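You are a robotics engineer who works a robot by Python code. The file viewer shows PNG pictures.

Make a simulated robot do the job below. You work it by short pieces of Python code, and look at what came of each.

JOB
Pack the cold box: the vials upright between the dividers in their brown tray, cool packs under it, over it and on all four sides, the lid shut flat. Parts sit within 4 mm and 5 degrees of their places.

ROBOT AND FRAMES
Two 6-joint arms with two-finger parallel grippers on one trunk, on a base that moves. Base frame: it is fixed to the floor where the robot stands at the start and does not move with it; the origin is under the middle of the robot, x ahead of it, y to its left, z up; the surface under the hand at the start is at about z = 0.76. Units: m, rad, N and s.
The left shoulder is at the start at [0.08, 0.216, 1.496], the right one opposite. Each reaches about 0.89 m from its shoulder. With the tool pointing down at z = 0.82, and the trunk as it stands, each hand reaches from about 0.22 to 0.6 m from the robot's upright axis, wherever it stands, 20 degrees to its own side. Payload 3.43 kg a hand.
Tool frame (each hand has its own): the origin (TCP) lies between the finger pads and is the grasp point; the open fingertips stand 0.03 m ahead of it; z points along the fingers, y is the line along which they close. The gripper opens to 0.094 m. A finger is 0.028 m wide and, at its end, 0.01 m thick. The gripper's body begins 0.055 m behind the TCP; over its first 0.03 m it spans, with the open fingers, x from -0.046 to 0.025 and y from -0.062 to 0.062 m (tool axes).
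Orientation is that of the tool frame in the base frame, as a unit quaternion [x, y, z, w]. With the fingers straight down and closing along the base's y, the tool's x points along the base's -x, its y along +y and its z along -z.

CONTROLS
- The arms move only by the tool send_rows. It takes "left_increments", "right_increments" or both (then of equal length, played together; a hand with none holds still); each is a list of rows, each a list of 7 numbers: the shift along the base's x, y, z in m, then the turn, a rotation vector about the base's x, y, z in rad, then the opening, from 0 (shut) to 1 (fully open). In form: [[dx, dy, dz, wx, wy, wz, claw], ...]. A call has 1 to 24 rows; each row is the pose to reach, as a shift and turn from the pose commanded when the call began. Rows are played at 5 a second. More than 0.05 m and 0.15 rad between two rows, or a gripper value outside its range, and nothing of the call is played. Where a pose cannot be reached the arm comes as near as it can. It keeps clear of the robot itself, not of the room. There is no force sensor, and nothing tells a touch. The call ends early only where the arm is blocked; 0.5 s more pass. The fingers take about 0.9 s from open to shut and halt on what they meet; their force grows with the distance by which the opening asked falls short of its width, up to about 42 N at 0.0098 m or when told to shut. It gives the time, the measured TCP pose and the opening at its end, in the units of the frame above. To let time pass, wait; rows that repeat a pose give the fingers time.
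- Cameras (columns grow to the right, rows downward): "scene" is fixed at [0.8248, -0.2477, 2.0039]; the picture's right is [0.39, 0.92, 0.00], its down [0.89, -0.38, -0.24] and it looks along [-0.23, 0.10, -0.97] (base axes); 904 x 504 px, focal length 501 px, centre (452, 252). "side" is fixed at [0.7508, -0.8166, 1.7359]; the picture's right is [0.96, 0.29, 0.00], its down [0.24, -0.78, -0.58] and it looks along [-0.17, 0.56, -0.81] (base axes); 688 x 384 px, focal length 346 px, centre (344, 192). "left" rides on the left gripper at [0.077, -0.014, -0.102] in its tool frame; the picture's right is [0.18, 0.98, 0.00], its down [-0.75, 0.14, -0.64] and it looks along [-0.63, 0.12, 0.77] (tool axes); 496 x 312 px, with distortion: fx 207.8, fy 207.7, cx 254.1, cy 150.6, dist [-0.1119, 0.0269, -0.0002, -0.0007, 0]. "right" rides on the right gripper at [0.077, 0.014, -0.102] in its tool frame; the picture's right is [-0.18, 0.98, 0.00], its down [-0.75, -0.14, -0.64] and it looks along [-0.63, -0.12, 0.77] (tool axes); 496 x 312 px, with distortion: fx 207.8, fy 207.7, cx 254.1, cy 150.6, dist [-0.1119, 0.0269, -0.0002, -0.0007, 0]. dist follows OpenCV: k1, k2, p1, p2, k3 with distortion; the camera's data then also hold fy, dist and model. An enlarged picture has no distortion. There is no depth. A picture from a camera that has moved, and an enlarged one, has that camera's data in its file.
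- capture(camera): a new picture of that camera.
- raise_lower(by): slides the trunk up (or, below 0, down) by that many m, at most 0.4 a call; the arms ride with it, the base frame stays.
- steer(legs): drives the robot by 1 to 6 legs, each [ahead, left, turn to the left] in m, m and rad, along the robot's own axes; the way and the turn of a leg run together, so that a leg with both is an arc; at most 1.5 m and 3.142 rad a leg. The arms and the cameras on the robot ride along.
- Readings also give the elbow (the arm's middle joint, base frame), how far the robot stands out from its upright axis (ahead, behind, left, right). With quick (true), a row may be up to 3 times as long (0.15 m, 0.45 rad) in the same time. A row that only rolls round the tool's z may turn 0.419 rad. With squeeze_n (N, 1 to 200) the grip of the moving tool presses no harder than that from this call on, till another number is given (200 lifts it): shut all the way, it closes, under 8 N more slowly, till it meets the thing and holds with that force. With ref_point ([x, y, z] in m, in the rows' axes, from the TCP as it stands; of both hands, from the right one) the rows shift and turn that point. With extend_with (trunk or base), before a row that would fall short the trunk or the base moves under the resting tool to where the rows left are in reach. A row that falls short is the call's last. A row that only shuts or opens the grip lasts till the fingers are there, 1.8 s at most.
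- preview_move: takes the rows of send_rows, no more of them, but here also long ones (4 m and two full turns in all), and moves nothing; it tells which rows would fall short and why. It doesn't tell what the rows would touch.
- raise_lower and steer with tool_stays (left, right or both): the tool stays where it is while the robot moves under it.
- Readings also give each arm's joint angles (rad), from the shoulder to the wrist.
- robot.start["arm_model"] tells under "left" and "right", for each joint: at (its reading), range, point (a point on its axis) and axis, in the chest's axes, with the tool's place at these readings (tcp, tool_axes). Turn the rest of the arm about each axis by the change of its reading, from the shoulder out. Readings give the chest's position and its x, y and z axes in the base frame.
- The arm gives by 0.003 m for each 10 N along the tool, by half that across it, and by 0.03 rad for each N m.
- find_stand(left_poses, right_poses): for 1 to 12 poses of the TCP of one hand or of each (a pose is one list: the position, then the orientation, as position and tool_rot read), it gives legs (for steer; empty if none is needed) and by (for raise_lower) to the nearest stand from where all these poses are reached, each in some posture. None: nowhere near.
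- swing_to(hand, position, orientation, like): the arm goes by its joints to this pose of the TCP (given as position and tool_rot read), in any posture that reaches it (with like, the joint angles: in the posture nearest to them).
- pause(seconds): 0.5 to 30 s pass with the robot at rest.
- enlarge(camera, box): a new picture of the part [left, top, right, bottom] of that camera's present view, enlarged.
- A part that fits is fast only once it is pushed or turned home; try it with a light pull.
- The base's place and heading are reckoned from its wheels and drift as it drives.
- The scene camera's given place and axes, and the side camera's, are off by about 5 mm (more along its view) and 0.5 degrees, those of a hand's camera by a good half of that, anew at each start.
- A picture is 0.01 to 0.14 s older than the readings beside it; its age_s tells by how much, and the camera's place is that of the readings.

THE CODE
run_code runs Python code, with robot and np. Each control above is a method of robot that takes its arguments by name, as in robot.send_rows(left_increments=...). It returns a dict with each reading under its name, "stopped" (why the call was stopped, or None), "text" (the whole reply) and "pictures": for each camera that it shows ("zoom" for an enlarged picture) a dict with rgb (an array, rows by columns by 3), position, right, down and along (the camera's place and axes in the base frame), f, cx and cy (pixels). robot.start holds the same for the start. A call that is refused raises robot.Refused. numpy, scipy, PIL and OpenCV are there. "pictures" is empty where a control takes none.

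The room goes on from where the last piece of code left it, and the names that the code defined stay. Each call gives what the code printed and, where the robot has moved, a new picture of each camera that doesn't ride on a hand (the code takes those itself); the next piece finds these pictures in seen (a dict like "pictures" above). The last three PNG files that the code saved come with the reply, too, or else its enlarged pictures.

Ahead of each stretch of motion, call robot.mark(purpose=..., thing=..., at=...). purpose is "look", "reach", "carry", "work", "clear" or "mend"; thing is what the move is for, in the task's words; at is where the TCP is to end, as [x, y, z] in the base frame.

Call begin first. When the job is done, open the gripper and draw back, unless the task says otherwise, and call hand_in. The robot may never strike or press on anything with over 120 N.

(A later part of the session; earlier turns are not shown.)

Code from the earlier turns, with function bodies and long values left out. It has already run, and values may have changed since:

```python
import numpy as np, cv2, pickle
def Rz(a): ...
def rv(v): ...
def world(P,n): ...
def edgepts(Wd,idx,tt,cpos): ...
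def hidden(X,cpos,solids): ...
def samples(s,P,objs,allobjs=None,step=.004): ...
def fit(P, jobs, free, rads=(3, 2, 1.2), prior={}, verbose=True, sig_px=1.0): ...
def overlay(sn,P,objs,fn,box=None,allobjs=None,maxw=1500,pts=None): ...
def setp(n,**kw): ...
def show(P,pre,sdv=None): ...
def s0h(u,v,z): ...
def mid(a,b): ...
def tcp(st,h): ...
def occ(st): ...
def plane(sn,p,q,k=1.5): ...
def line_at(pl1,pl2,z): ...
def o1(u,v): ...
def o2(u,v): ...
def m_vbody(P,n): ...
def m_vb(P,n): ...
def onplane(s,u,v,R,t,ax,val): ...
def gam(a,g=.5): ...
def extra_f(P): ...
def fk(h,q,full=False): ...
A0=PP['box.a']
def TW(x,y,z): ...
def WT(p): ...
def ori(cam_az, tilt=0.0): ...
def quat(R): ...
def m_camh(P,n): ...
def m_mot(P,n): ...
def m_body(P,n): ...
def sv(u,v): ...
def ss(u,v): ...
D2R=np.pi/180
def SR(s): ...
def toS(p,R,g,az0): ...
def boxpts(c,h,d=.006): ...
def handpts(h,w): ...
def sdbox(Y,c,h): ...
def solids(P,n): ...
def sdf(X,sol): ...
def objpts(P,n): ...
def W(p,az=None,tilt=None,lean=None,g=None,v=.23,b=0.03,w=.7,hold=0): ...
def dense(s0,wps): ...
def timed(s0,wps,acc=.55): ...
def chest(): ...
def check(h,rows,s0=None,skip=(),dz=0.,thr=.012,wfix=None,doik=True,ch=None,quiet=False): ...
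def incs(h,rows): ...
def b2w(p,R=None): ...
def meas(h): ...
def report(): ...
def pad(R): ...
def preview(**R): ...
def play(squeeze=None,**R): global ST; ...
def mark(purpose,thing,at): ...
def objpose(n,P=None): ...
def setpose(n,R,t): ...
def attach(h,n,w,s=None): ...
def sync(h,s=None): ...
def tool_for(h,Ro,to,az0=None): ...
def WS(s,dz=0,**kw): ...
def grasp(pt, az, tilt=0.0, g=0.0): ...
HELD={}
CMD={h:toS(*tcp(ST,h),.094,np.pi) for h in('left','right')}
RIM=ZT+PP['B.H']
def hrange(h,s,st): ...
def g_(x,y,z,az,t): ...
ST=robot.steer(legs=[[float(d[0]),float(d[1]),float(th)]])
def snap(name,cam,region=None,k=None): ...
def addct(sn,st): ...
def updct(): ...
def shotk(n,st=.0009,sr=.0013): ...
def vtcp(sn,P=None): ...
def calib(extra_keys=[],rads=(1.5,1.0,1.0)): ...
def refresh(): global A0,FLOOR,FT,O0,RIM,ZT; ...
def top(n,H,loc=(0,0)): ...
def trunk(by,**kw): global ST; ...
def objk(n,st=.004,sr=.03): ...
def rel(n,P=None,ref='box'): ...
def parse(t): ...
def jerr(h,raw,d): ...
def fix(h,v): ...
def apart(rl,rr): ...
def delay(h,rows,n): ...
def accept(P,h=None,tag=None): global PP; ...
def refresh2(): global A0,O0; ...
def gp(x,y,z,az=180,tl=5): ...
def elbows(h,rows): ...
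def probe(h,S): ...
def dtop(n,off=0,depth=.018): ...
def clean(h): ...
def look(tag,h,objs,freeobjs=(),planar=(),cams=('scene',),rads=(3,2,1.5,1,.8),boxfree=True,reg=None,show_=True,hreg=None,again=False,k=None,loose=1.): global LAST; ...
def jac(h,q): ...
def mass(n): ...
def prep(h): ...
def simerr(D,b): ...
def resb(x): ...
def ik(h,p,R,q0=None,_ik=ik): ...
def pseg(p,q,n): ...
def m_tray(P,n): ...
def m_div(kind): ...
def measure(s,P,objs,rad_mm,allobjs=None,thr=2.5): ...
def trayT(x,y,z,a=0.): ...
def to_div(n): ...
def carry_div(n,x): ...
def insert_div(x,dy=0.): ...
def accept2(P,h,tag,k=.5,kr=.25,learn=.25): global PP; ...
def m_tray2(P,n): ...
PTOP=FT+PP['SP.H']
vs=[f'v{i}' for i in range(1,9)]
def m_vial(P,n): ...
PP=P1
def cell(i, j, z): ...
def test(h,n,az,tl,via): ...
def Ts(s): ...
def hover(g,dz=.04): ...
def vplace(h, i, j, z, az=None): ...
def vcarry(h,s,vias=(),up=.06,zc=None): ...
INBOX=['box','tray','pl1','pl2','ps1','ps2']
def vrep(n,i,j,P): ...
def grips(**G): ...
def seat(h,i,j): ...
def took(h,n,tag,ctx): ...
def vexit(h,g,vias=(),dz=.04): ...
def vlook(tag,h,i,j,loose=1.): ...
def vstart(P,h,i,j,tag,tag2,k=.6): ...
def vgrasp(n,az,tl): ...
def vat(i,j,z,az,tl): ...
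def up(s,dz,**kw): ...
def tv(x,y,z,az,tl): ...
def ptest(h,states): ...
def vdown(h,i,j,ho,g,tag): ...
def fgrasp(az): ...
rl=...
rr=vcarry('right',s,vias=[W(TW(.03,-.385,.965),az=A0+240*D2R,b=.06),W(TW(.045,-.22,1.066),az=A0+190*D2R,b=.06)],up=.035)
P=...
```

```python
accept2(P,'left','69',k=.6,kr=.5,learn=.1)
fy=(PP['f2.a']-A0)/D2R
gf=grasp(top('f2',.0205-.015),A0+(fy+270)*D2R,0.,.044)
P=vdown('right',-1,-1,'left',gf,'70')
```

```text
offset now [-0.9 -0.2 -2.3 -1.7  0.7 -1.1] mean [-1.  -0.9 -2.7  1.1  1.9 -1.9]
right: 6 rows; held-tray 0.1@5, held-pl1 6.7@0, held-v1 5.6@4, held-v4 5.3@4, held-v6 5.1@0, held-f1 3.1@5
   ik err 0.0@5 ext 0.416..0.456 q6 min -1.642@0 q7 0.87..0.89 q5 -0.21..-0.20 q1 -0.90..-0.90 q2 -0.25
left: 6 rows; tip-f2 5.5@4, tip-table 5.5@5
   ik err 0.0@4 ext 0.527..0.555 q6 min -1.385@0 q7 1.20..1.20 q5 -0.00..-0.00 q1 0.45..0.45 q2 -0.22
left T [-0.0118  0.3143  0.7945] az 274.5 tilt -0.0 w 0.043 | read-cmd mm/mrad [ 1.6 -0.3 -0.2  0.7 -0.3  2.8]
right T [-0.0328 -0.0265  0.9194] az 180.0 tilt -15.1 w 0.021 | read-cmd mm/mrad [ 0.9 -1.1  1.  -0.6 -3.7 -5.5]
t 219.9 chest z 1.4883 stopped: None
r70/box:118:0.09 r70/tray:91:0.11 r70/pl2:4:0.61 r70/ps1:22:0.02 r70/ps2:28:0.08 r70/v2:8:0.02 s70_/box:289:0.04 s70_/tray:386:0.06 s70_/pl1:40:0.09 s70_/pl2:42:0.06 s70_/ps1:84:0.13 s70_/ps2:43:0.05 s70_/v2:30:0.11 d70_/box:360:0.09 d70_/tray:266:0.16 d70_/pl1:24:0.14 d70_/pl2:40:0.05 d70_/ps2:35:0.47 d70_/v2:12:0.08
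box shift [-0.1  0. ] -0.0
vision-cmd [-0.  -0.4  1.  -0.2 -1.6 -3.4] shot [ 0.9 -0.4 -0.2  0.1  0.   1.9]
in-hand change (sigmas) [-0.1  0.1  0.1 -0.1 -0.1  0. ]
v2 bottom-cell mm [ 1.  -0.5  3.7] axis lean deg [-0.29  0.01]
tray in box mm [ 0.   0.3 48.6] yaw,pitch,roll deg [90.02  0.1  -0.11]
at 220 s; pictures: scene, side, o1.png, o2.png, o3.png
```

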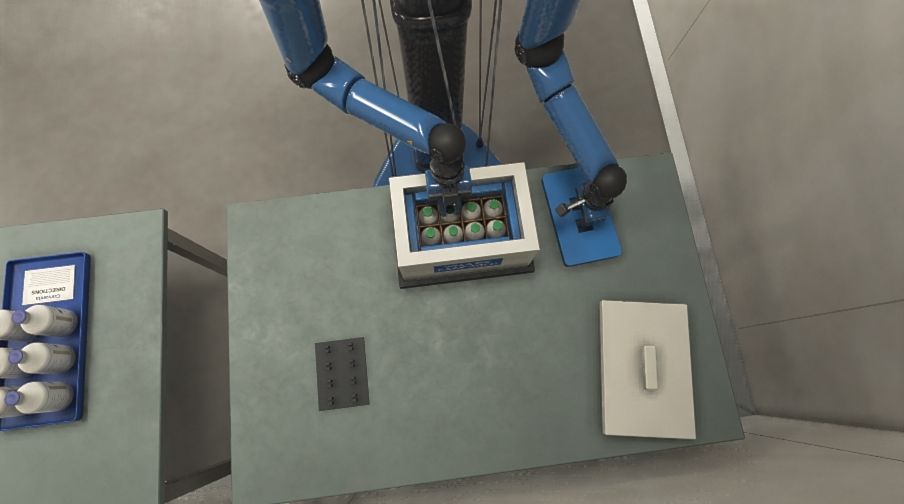

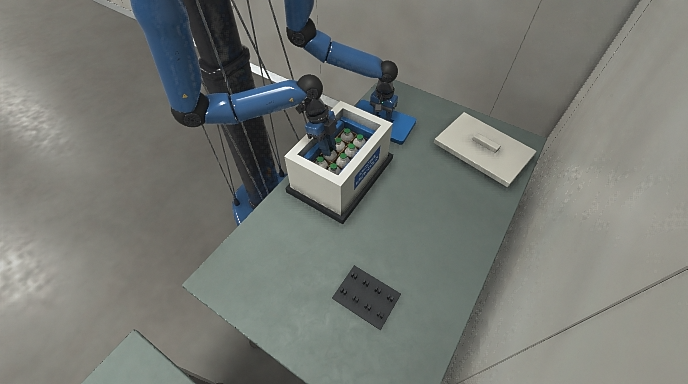

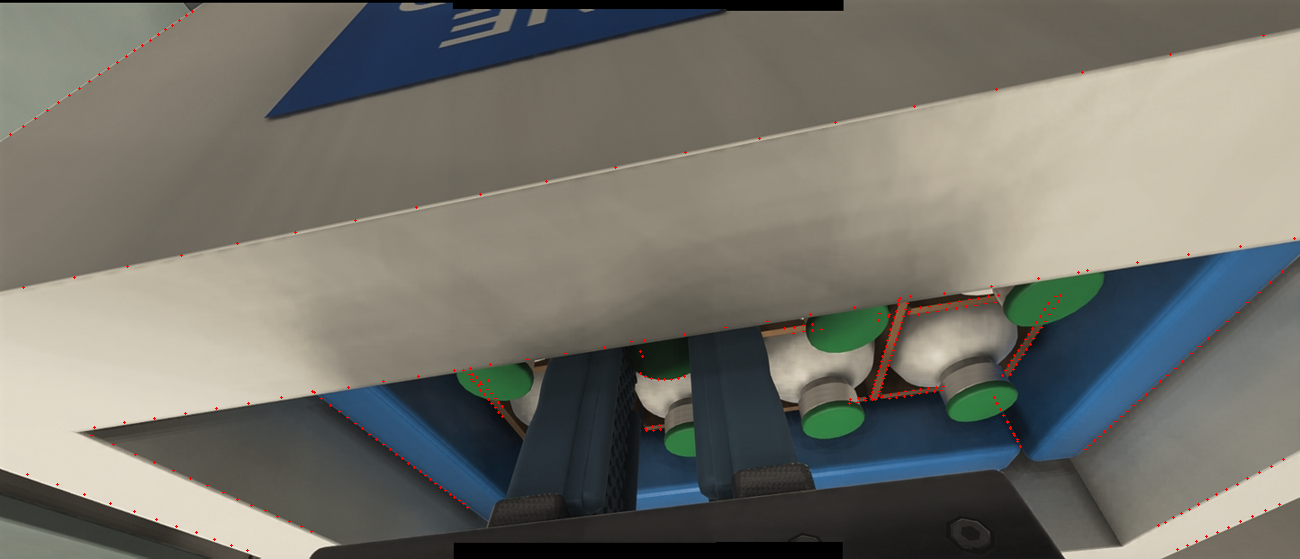

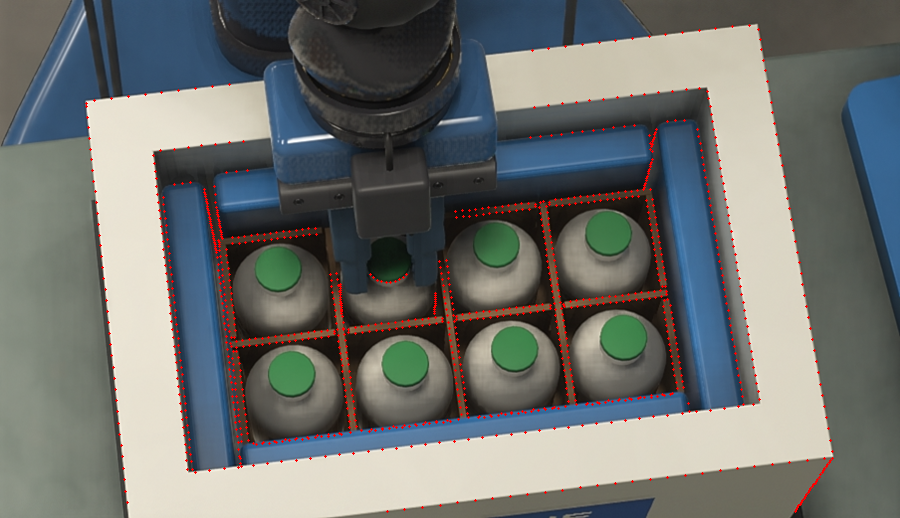

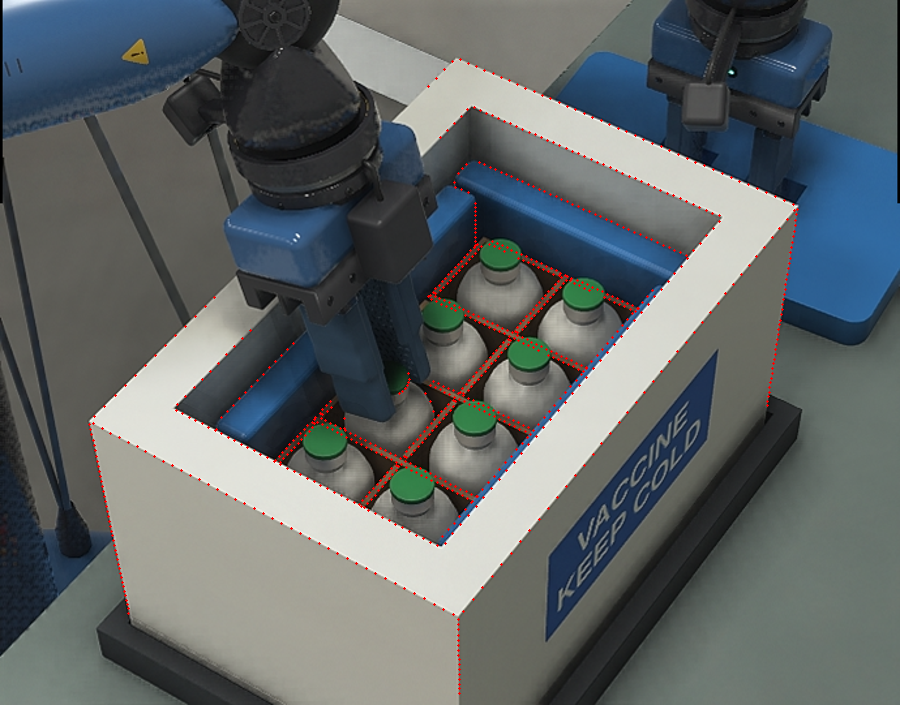

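```python
accept2(P,'right','70',k=.3,kr=.3,learn=.15)
c=CMD['right'].copy(); c[6]=.029
park=tv(.09,-.34,1.02,180,-15); park[6]=.044
rr=timed(c,[W(c[:3]+[0,0,.03],v=.15,b=.01),W(np.r_[c[:2],1.0],b=.03),WS(park,g=.044)])
rl=np.tile(np.r_[CMD['left'][:6],0.],(len(rr),1))
pv=preview(left=rl,right=rr); print(pv,len(rr)); assert pv=='every row is in reach'
mark('clear','vial',park[:3])
grips(right=.029)
seat('right',-1,-1)
check('right',rr)
play(left=rl,right=rr,squeeze=200)
P=look('71',None,INBOX+vs,planar=['tray']+vs,cams=('scene','side'))
CELLOF=dict(v8=(1,2),v3=(1,-2),v5=(1,1),v4=(1,-1),v7=(-1,2),v1=(-1,-2),v6=(-1,1),v2=(-1,-1))
for n in vs: vrep(n,*CELLOF[n],P)
rel('tray',P)
```

```text
offset now [ 3.4  0.9 -0.6  0.5 -1.4 -3.3] mean [ 3.6  0.9 -1.6  0.7  0.1 -0. ]
every row is in reach 11
left T [-0.0117  0.3142  0.7947] az 274.5 tilt -0.0 w 0.043 | read-cmd mm/mrad [ 1.6 -0.4 -0.   0.7 -0.3  2.8]
right T [-0.0324 -0.0263  0.9191] az 180.1 tilt -15.0 w 0.0291 | read-cmd mm/mrad [ 1.1 -0.6  0.3  2.3 -2.   2.3]
t 220.6 chest z 1.4883 stopped: None
right: 11 rows; tip-tray 11.8@0, tip-pl1 11.2@0, tip-v2 2.9@0, fing-pl1 11.4@0
   ik err 0.0@2 ext 0.364..0.447 q6 min -1.738@10 q7 -0.33..0.89 q5 -0.20..0.09 q1 -0.90..0.36 q2 -0.33
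left T [-0.012   0.3141  0.7941] az 274.5 tilt -0.0 w 0.0238 | read-cmd mm/mrad [ 1.3 -0.4 -0.6  0.7 -0.   0. ]
right T [ 0.0915 -0.3413  1.019 ] az 180.2 tilt -14.7 w 0.0428 | read-cmd mm/mrad [ 1.1 -1.7 -1.   3.6  4.5  0.6]
t 223.4 chest z 1.4883 stopped: None
s71_/box:327:0.03 s71_/tray:447:0.07 s71_/pl1:67:0.08 s71_/pl2:42:0.07 s71_/ps1:85:0.12 s71_/ps2:43:0.05 s71_/v1:72:0.12 s71_/v2:73:0.10 s71_/v3:75:0.08 s71_/v4:73:0.08 s71_/v5:66:0.06 s71_/v6:59:0.07 s71_/v7:61:0.11 s71_/v8:61:0.06 d71_/box:335:0.08 d71_/tray:323:0.13 d71_/pl1:49:0.06 d71_/pl2:40:0.04 d71_/ps2:35:0.45 d71_/v1:41:0.14 d71_/v2:44:0.23 d71_/v3:40:0.17 d71_/v4:44:0.18 d71_/v5:42:0.22 d71_/v6:43:0.24 d71_/v7:44:0.30 d71_/v8:42:0.25
box shift [-0.  0.] -0.03
v1 bottom-cell mm [-1.1 -0.2  3. ] axis lean deg [0. 0.]
v2 bottom-cell mm [ 0.3 -0.4  3. ] axis lean deg [0. 0.]
v3 bottom-cell mm [-1.1  0.   3. ] axis lean deg [0. 0.]
v4 bottom-cell mm [0.5 1.  3. ] axis lean deg [0. 0.]
v5 bottom-cell mm [-0.3  0.3  3. ] axis lean deg [0. 0.]
v6 bottom-cell mm [-0.4 -1.1  3. ] axis lean deg [0. 0.]
v7 bottom-cell mm [0.4 0.5 3. ] axis lean deg [0. 0.]
v8 bottom-cell mm [0.4 0.  3. ] axis lean deg [0. 0.]
tray in box mm [ 0.1  0.3 48.6] yaw,pitch,roll deg [90.05  0.1  -0.11]
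at 223 s; pictures: scene, side, o1.png, o2.png
```

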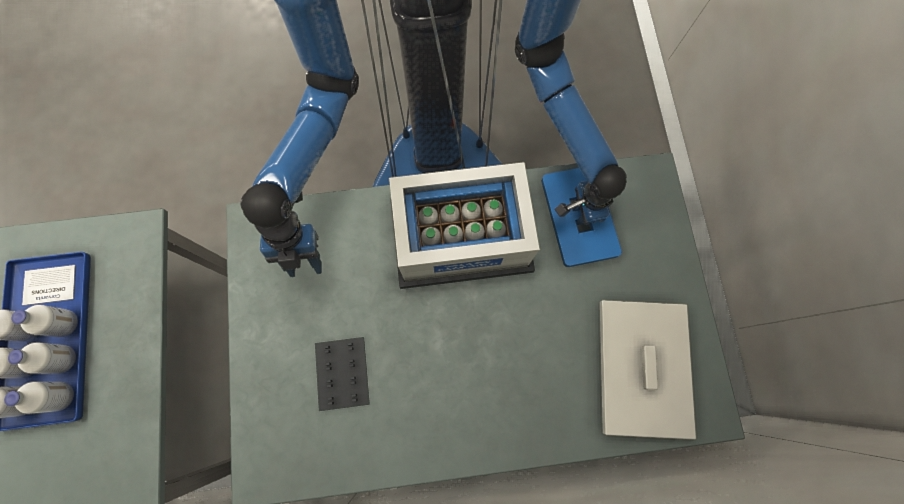

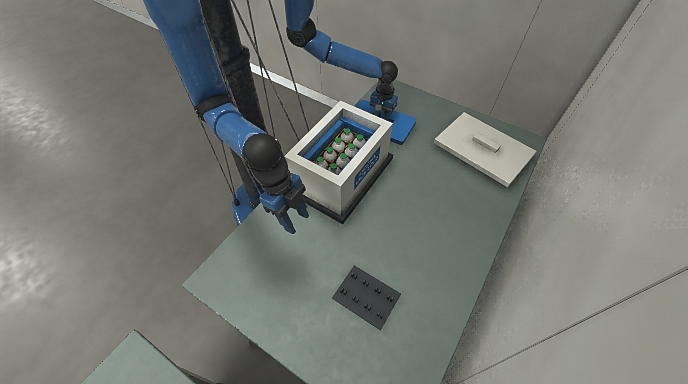

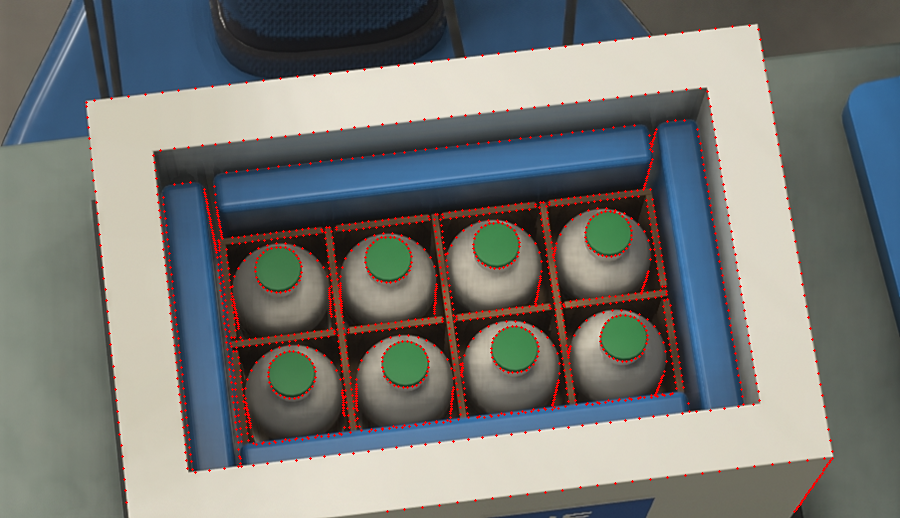

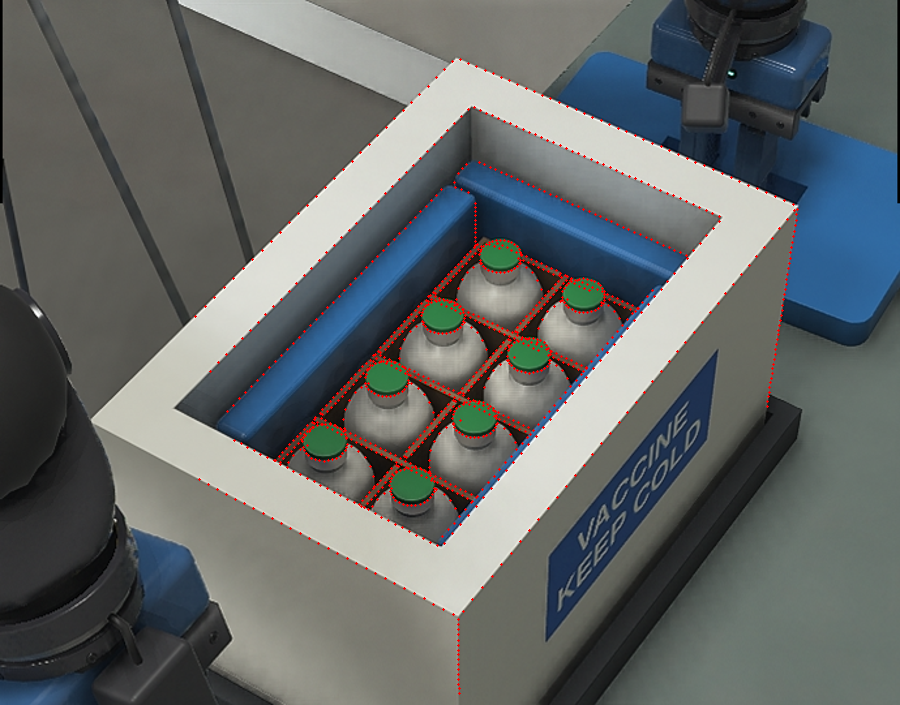

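```python
PP=P; refresh2()
P=look('71',None,INBOX+vs,planar=['pl1','pl2','ps1','ps2'],cams=('scene','side'),again=True,show_=False)
for n in('pl1','pl2','ps1','ps2'): rel(n,P)
P=look('72','left',['f2','lid'],planar=['f2'],cams=('scene',),reg={'scene':(520,150,660,280)},boxfree=False); rel('f2',P)
accept2(P,'left','72',k=0,kr=0,learn=.1); attach('left','f2',ST['left_gripper_width'],vtcp('l72')); print(HELD['left']['t']*1000); clean('left'); print(HELD['left']['t']*1000)
def boxT(x,y,z,a):
    R,t=objpose('box'); return R@Rz(a),np.r_[(t+R@np.array([x,y,0]))[:2],z]
s=tool_for('left',*boxT(0,0,RIM+.004,-np.pi/2),az0=A0+np.pi); s[6]=0; print(Ts(s))
c=CMD['left']
rl=timed(c,[W(c[:3]+[0,0,.05],v=.15,b=.03),W(TW(.01,.305,.985),az=c[3]-25*D2R,b=.03,v=.2),W(TW(.01,.2,1.003),az=A0+205*D2R,b=.05,v=.2),WS(s,dz=.022,b=.012,v=.2),WS(s,v=.05)])
check('left',rl,thr=.02); print(elbows('left',rl)[:,:2].round(3).T); print(preview(left=rl)); print(np.array([Ts(x) for x in rl]))
```

```text
s71_/box:327:0.03 s71_/tray:447:0.07 s71_/pl1:67:0.05 s71_/pl2:42:0.04 s71_/ps1:64:0.13 s71_/ps2:43:0.07 s71_/v1:72:0.12 s71_/v2:73:0.10 s71_/v3:74:0.08 s71_/v4:73:0.08 s71_/v5:66:0.06 s71_/v6:59:0.07 s71_/v7:61:0.11 s71_/v8:61:0.06 d71_/box:335:0.08 d71_/tray:323:0.13 d71_/pl1:49:0.10 d71_/pl2:40:0.04 d71_/ps2:35:0.43 d71_/v1:41:0.14 d71_/v2:44:0.23 d71_/v3:40:0.17 d71_/v4:44:0.18 d71_/v5:42:0.21 d71_/v6:43:0.24 d71_/v7:44:0.30 d71_/v8:42:0.25
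box shift [-0.  0.] -0.0
pl1 in box mm [-66.    0.6  48.5] yaw,pitch,roll deg [89.97  0.    0.  ]
pl2 in box mm [66.3 -1.5 48.5] yaw,pitch,roll deg [-89.98   0.     0.  ]
ps1 in box mm [   0.6 -118.3   48.5] yaw,pitch,roll deg [-0.87  0.    0.  ]
ps2 in box mm [ -2.1 117.3  48.5] yaw,pitch,roll deg [0.08 0.   0.  ]
l72/f2:108:0.08 s72_/f2:132:0.11
vision-cmd [ 0.8  0.4 -1.6 -0.5  2.9 -1.8] shot [ 0.3  0.1  0.1 -0.2  0.2  0.1]
f2 in box mm [-12.8 314.    0. ] yaw,pitch,roll deg [4.35 0.   0.  ]
offset now [-0.1 -0.1 -4.  -0.9  4.2 -3.4] mean [-0.9 -0.8 -2.7  0.8  1.8 -1.9]
[ 0.5978  0.0149 33.9229]
[ 0.5978 -0.     33.9229]
[  0.7   0.  979.4 180.    0.2   0.    0. ]
left: 19 rows; tip-table 8.7@0, held-table 4.6@0, held-box 4.5@18
   ik err 0.0@1 ext 0.383..0.546 q6 min -1.950@15 q7 0.49..1.20 q5 -0.00..0.00 q1 -0.67..0.45 q2 -0.24
[[0.048 0.04  0.035 0.035 0.039 0.044 0.043 0.039 0.035 0.032 0.03  0.03  0.035 0.046 0.06  0.076 0.088 0.087 0.086]
 [0.2   0.196 0.195 0.195 0.198 0.202 0.203 0.204 0.206 0.209 0.213 0.219 0.225 0.228 0.226 0.218 0.209 0.21  0.211]]
every row is in reach
[[ -13.4   313.8   804.6   274.5     0.     -0.02    0.  ]
 [ -13.1   313.7   831.9   274.2     0.     -0.02    0.  ]
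 [  -9.8   312.4   865.6   270.7     0.     -0.02    0.  ]
 [  -3.7   310.1   903.1   264.1     0.     -0.02    0.  ]
 [   2.6   307.8   940.7   257.4     0.     -0.02    0.  ]
 [   7.9   302.2   973.    250.3     0.     -0.02    0.  ]
 [   9.7   288.    986.2   242.6     0.     -0.02    0.  ]
 [  10.    270.6   990.9   234.9     0.     -0.02    0.  ]
 [  10.    252.5   994.    227.3     0.     -0.02    0.  ]
 [   9.9   233.5   997.    219.6     0.     -0.02    0.  ]
 [   9.7   211.1   999.8   211.9     0.     -0.02    0.  ]
 [   8.9   182.   1001.9   204.3     0.     -0.02    0.  ]
 [   7.4   144.6  1002.6   198.1     0.1    -0.01    0.  ]
 [   5.6   106.4  1002.3   193.3     0.1    -0.01    0.  ]
 [   3.9    68.2  1002.    188.5     0.1    -0.01    0.  ]
 [   2.1    30.1  1001.7   183.8     0.1    -0.      0.  ]
 [   0.8     2.3   997.9   180.3     0.2    -0.      0.  ]
 [   0.7     0.    986.7   180.      0.2     0.      0.  ]
 [   0.7     0.    979.4   180.      0.2     0.      0.  ]]
at 223 s; pictures: scene, side, o1.png, o2.png
```

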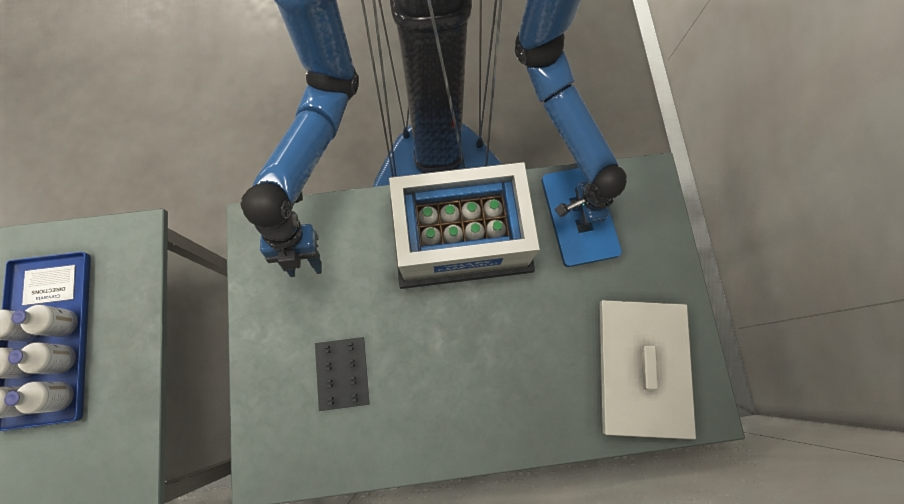

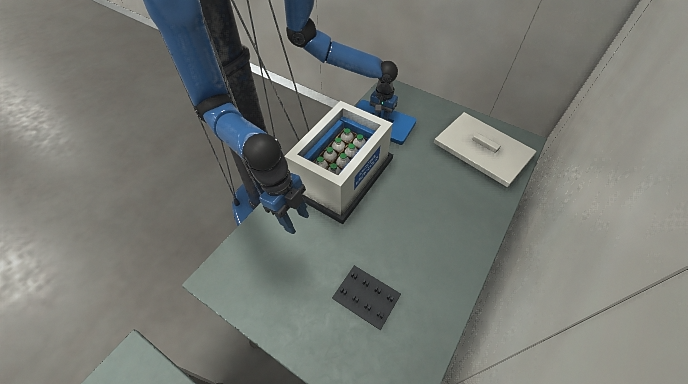

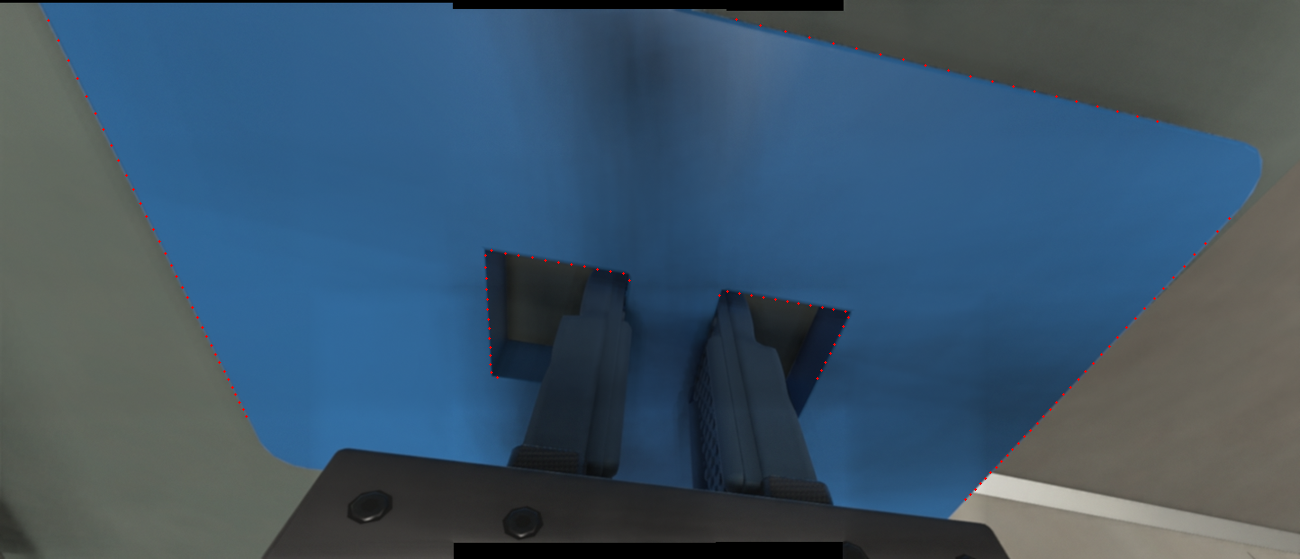

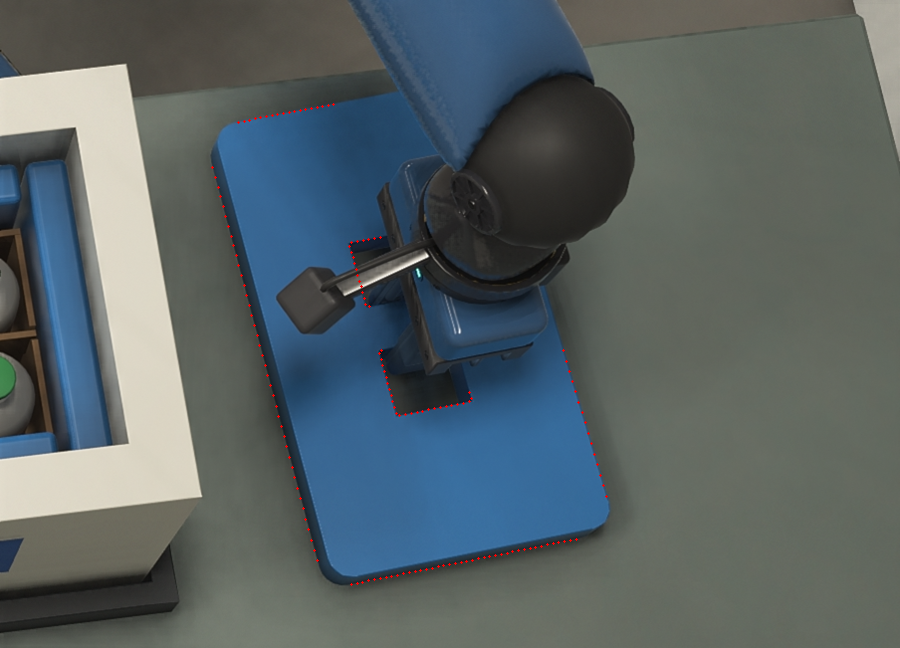

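```python
s=tool_for('left',*boxT(0,0,RIM+.007,-np.pi/2),az0=A0+np.pi); s[6]=0
rl=timed(c,[W(c[:3]+[0,0,.05],v=.15,b=.03),W(TW(.01,.305,.987),az=c[3]-25*D2R,b=.03,v=.2),W(TW(.01,.2,1.004),az=A0+205*D2R,b=.05,v=.2),WS(s,dz=.021,b=.012,v=.2),WS(s,v=.045)])
check('left',rl,thr=.02); pv=preview(left=rl); assert pv=='every row is in reach',pv
mark('carry','top cool pack',up(s,PTOP-RIM-.007)[:3])
play(left=rl)
P=look('73','left',['box','f2'],freeobjs=['f2'],cams=('scene','side'),rads=(5,3,2,1.5,1,.8)); rel('f2',P); print((objpose('f2',P)[1][2]-RIM)*1000)
```

```text
left: 19 rows; tip-table 8.8@0, held-table 4.6@0, held-box 7.3@18
   ik err 0.0@1 ext 0.382..0.546 q6 min -1.956@15 q7 0.49..1.20 q5 -0.00..0.00 q1 -0.67..0.45 q2 -0.24
left T [0.0027 0.0002 0.9819] az 179.9 tilt -0.1 w 0.0238 | read-cmd mm/mrad [ 2.  -0.3 -0.5 -1.6 -4.6 -2.3]
right T [ 0.092  -0.3411  1.0187] az 180.2 tilt -14.7 w 0.0428 | read-cmd mm/mrad [ 1.4 -1.6 -1.3  3.6  4.5  0.6]
t 227.6 chest z 1.4883 stopped: None
l73/box:57:0.07 l73/f2:110:0.03 s73_/box:229:0.05 s73_/f2:131:0.21 d73_/box:233:0.08 d73_/f2:141:0.18
box shift [-0.  0.] -0.02
vision-cmd [ 1.8  0.1  0.1  0.2 -1.2 -3.2] shot [ 1.7  0.8 -0.8 -0.3  0.6  0.1]
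in-hand change (sigmas) [ 0.1  0.1 -0.   0.3  0.2  0.1]
f2 in box mm [  1.6   0.7 189.4] yaw,pitch,roll deg [-89.99   0.13  -0.14]
7.137397658689815
at 228 s; pictures: scene, side, o1.png, o2.png, o3.png
```

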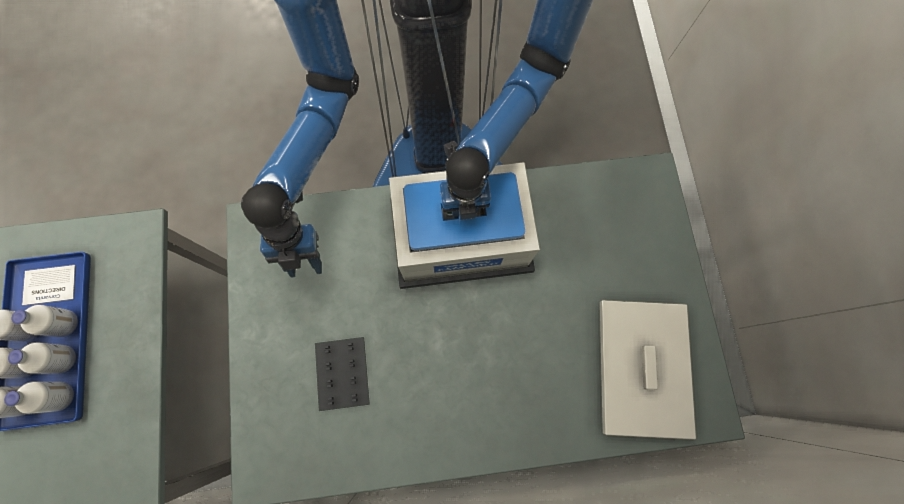

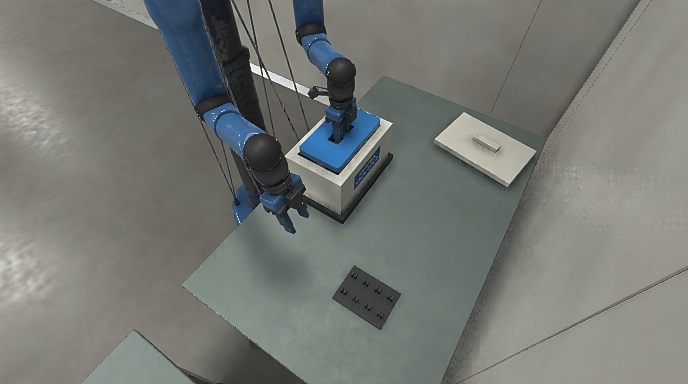

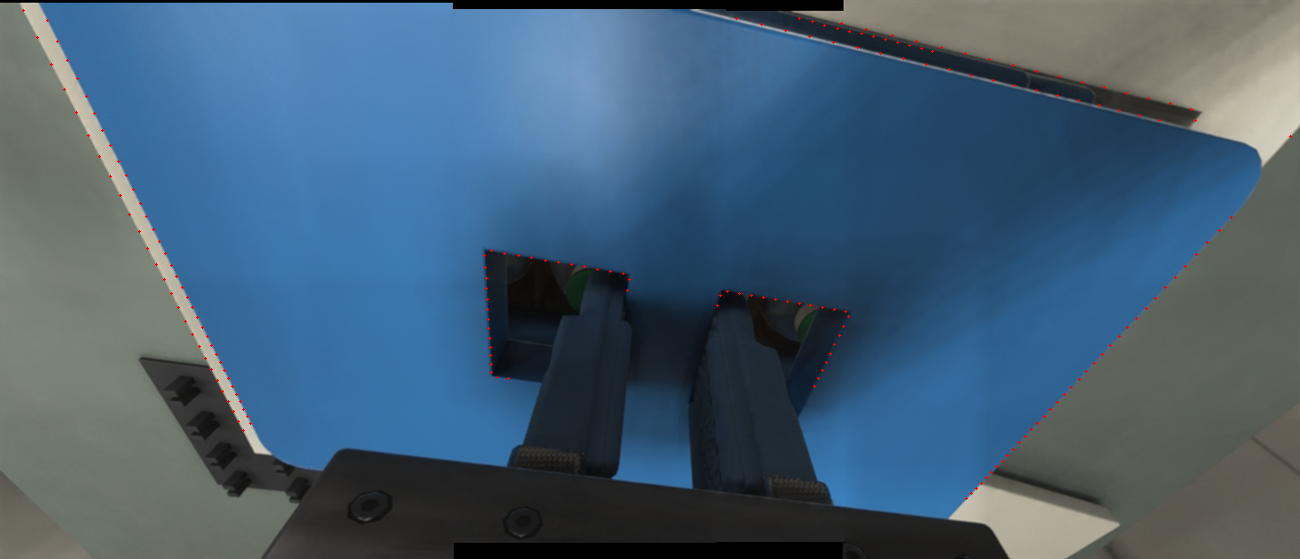

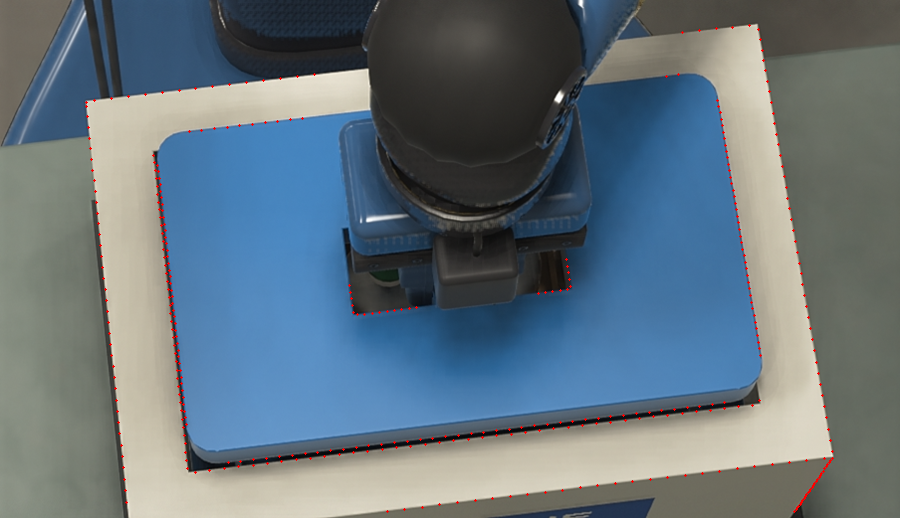

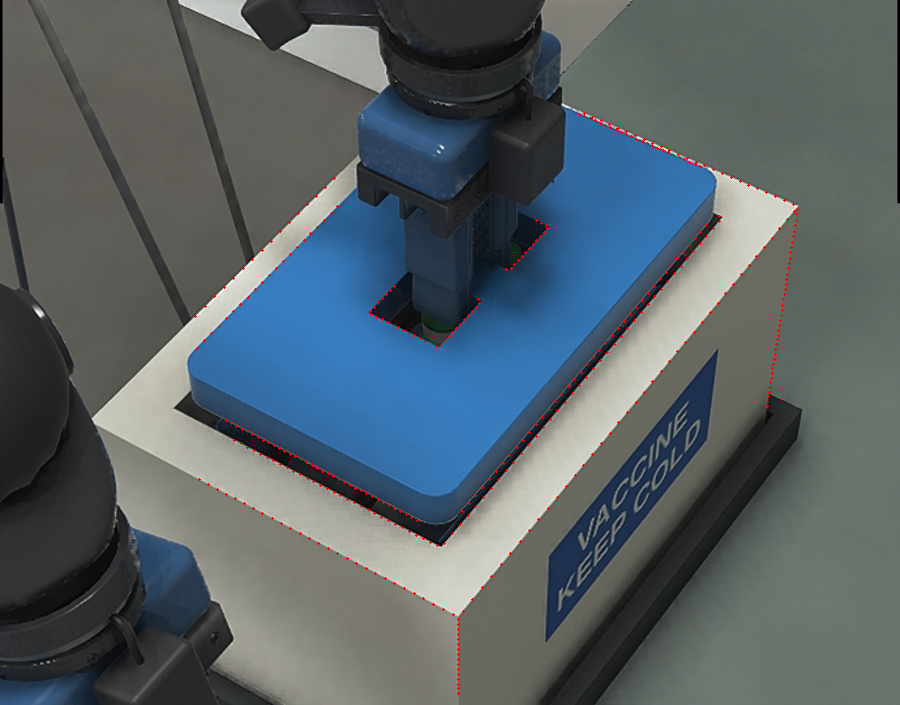

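```python
accept2(P,'left','73',k=.65,kr=.5)
def fat(z):
    s=tool_for('left',*boxT(0,0,z,-np.pi/2),az0=A0+np.pi); s[6]=0; return s
s1=fat(RIM+.004); s2=fat(RIM-.008); print(Ts(CMD['left']),Ts(s1))
rl=np.array([s1,s1*.75+s2*.25,s1*.4+s2*.6,s2]); check('left',rl,thr=.005)
pv=preview(left=rl); assert pv=='every row is in reach',pv
play(left=rl)
P=look('74','left',['box','f2'],freeobjs=['f2'],cams=('scene','side'),loose=2); rel('f2',P); print((objpose('f2',P)[1][2]-RIM)*1000)
```

```text
offset now [ 0.8 -0.7 -2.6  1.   0.5 -5.1] mean [-0.9 -0.7 -2.8  0.6  2.  -2. ]
[  1.8   0.4 982.4 180.    0.1  -0.1   0. ] [  0.7   -0.1  979.4  180.    -0.1   -0.05   0.  ]
left: 4 rows; held-box 2.0@2
   ik err 0.0@0 ext 0.442..0.450 q6 min -1.876@0 q7 0.68..0.68 q5 -0.00..-0.00 q1 -0.67..-0.67 q2 -0.09
left T [ 0.0017 -0.0011  0.9684] az 179.9 tilt -0.2 w 0.0238 | read-cmd mm/mrad [ 0.6 -1.3  1.  -1.7 -2.8 -1.6]
right T [ 0.0922 -0.3414  1.0186] az 180.0 tilt -14.7 w 0.0428 | read-cmd mm/mrad [ 1.4 -1.9 -1.4 -0.5  4.6  0. ]
t 228.9 chest z 1.4883 stopped: None
l74/box:68:0.03 l74/f2:110:0.02 s74_/box:265:0.04 s74_/f2:99:0.15 d74_/box:233:0.06 d74_/f2:73:0.15
box shift [0. 0.] 0.01
vision-cmd [ 0.4 -0.5 -0.4  1.3  2.7 -1.4] shot [ 0.7 -0.2  0.4 -0.1  0.3 -0.2]
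in-hand change (sigmas) [-0.   0.   0.   0.1 -0.  -0. ]
f2 in box mm [  0.4  -0.3 173.8] yaw,pitch,roll deg [-89.9    0.09  -0.1 ]
-8.454409516426509
at 229 s; pictures: scene, side, o1.png, o2.png, o3.png
```

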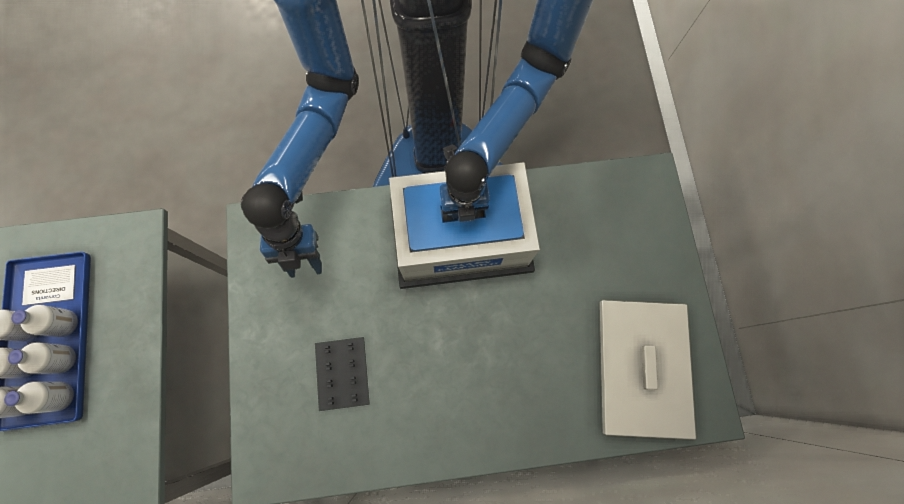

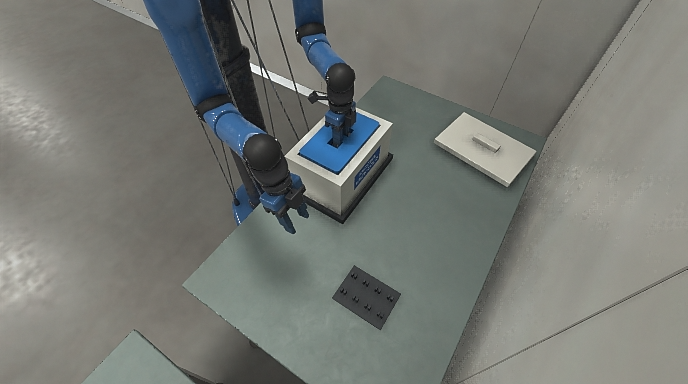

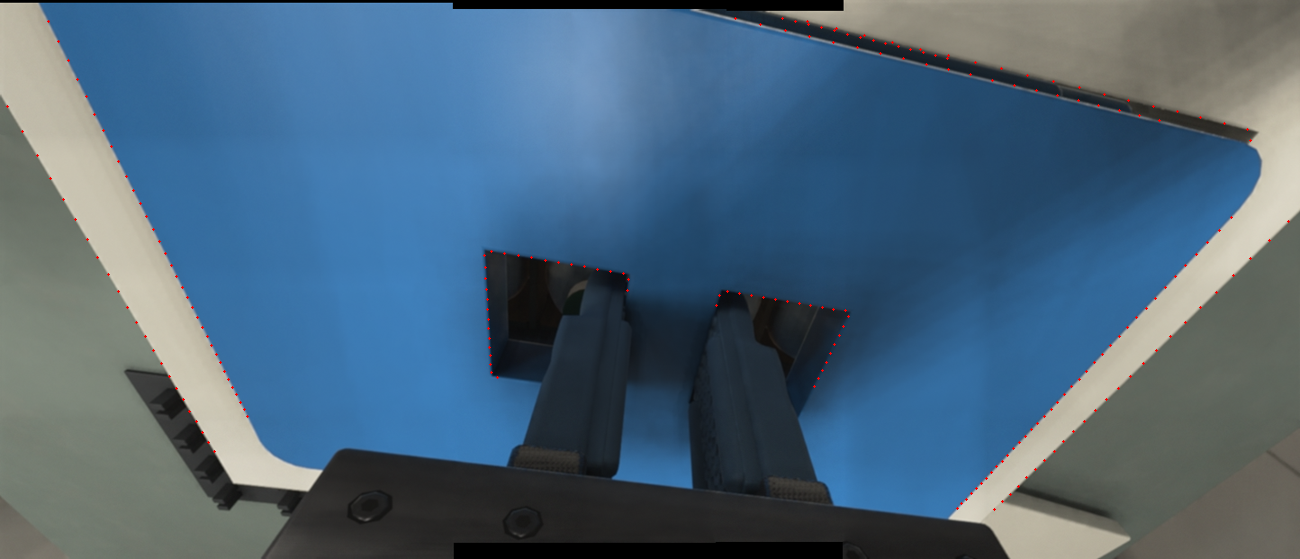

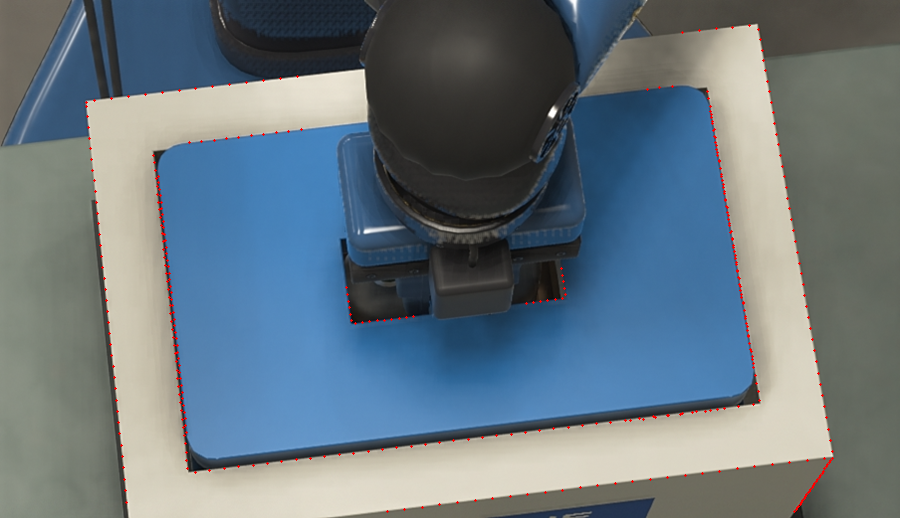

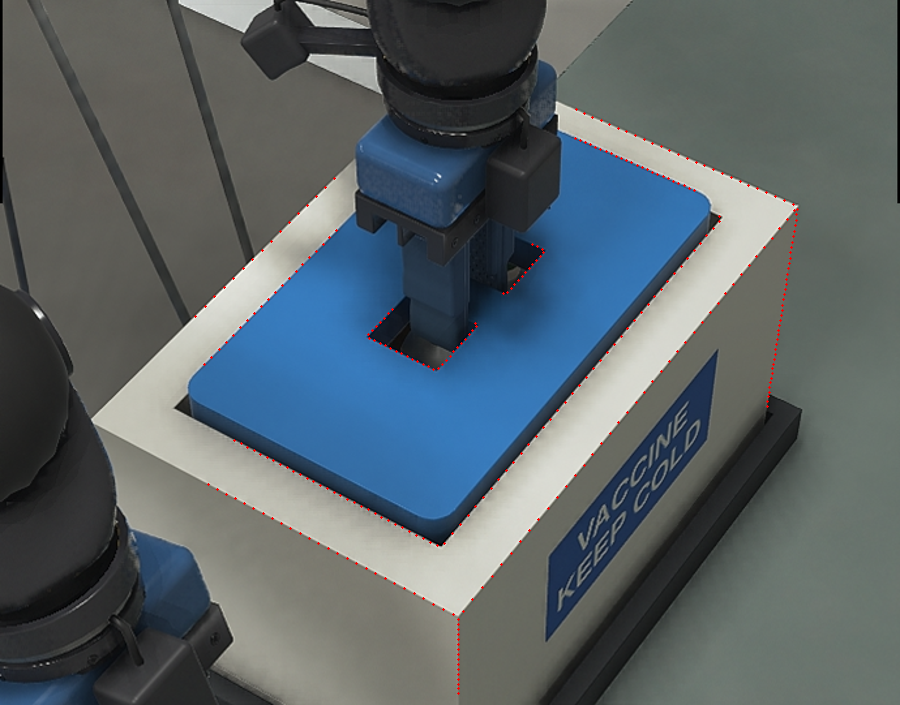

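```python
accept2(P,'left','74',k=.7,kr=.4)
print(PTOP,RIM)
s=fat(PTOP-.0008)
rl=timed(CMD['left'],[WS(s,dz=.008,v=.05,b=.003),WS(s,v=.03)]); check('left',rl,thr=.006)
pv=preview(left=rl); assert pv=='every row is in reach',pv
play(left=rl)
P=look('75','left',['box','f2'],freeobjs=['f2'],cams=('scene','side'),loose=2); rel('f2',P); print((objpose('f2',P)[1][2]-PTOP)*1000)
```

```text
offset now [ 0.6 -1.2 -3.1  2.2  4.  -4.9] mean [-0.4 -0.7 -2.7  0.7  1.6 -2.8]
0.9083780112224635 0.9415176372012082
left: 4 rows; held-box 1.7@0, held-pl1 -0.8@3, held-pl2 -0.8@3, held-ps1 -0.8@3, held-ps2 -0.8@3, held-v1 5.7@3, held-v2 5.8@3, held-v3 5.6@3, held-v4 5.7@3, held-v5 5.8@3, held-v6 5.9@3, held-v7 6.0@3, held-v8 5.9@3
   ik err 0.0@3 ext 0.455..0.469 q6 min -1.818@0 q7 0.67..0.67 q5 -0.00..-0.00 q1 -0.67..-0.67 q2 -0.10
left T [ 0.002  -0.0015  0.9426] az 179.9 tilt -0.1 w 0.0238 | read-cmd mm/mrad [ 0.8 -1.7  1.2 -1.3 -1.8 -1.6]
right T [ 0.0921 -0.3414  1.0186] az 180.0 tilt -14.7 w 0.0428 | read-cmd mm/mrad [ 1.4 -1.9 -1.4 -0.5  4.6  0. ]
t 230.1 chest z 1.4883 stopped: None
l75/box:102:0.07 l75/f2:116:0.08 s75_/box:280:0.03 s75_/f2:91:0.20 d75_/box:273:0.07 d75_/f2:69:0.12
box shift [ 0. -0.] 0.02
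vision-cmd [-1.3 -0.8 -0.2  2.   0.3 -1.9] shot [-0.5 -0.6 -0.9  0.2 -0.5  0. ]
in-hand change (sigmas) [ 0.1 -0.1 -0.1  0.1  0.  -0.2]
f2 in box mm [ -1.3  -1.1 148.3] yaw,pitch,roll deg [-89.83   0.11  -0.05]
-0.8080604216317289
at 230 s; pictures: scene, side, o1.png, o2.png, o3.png
```

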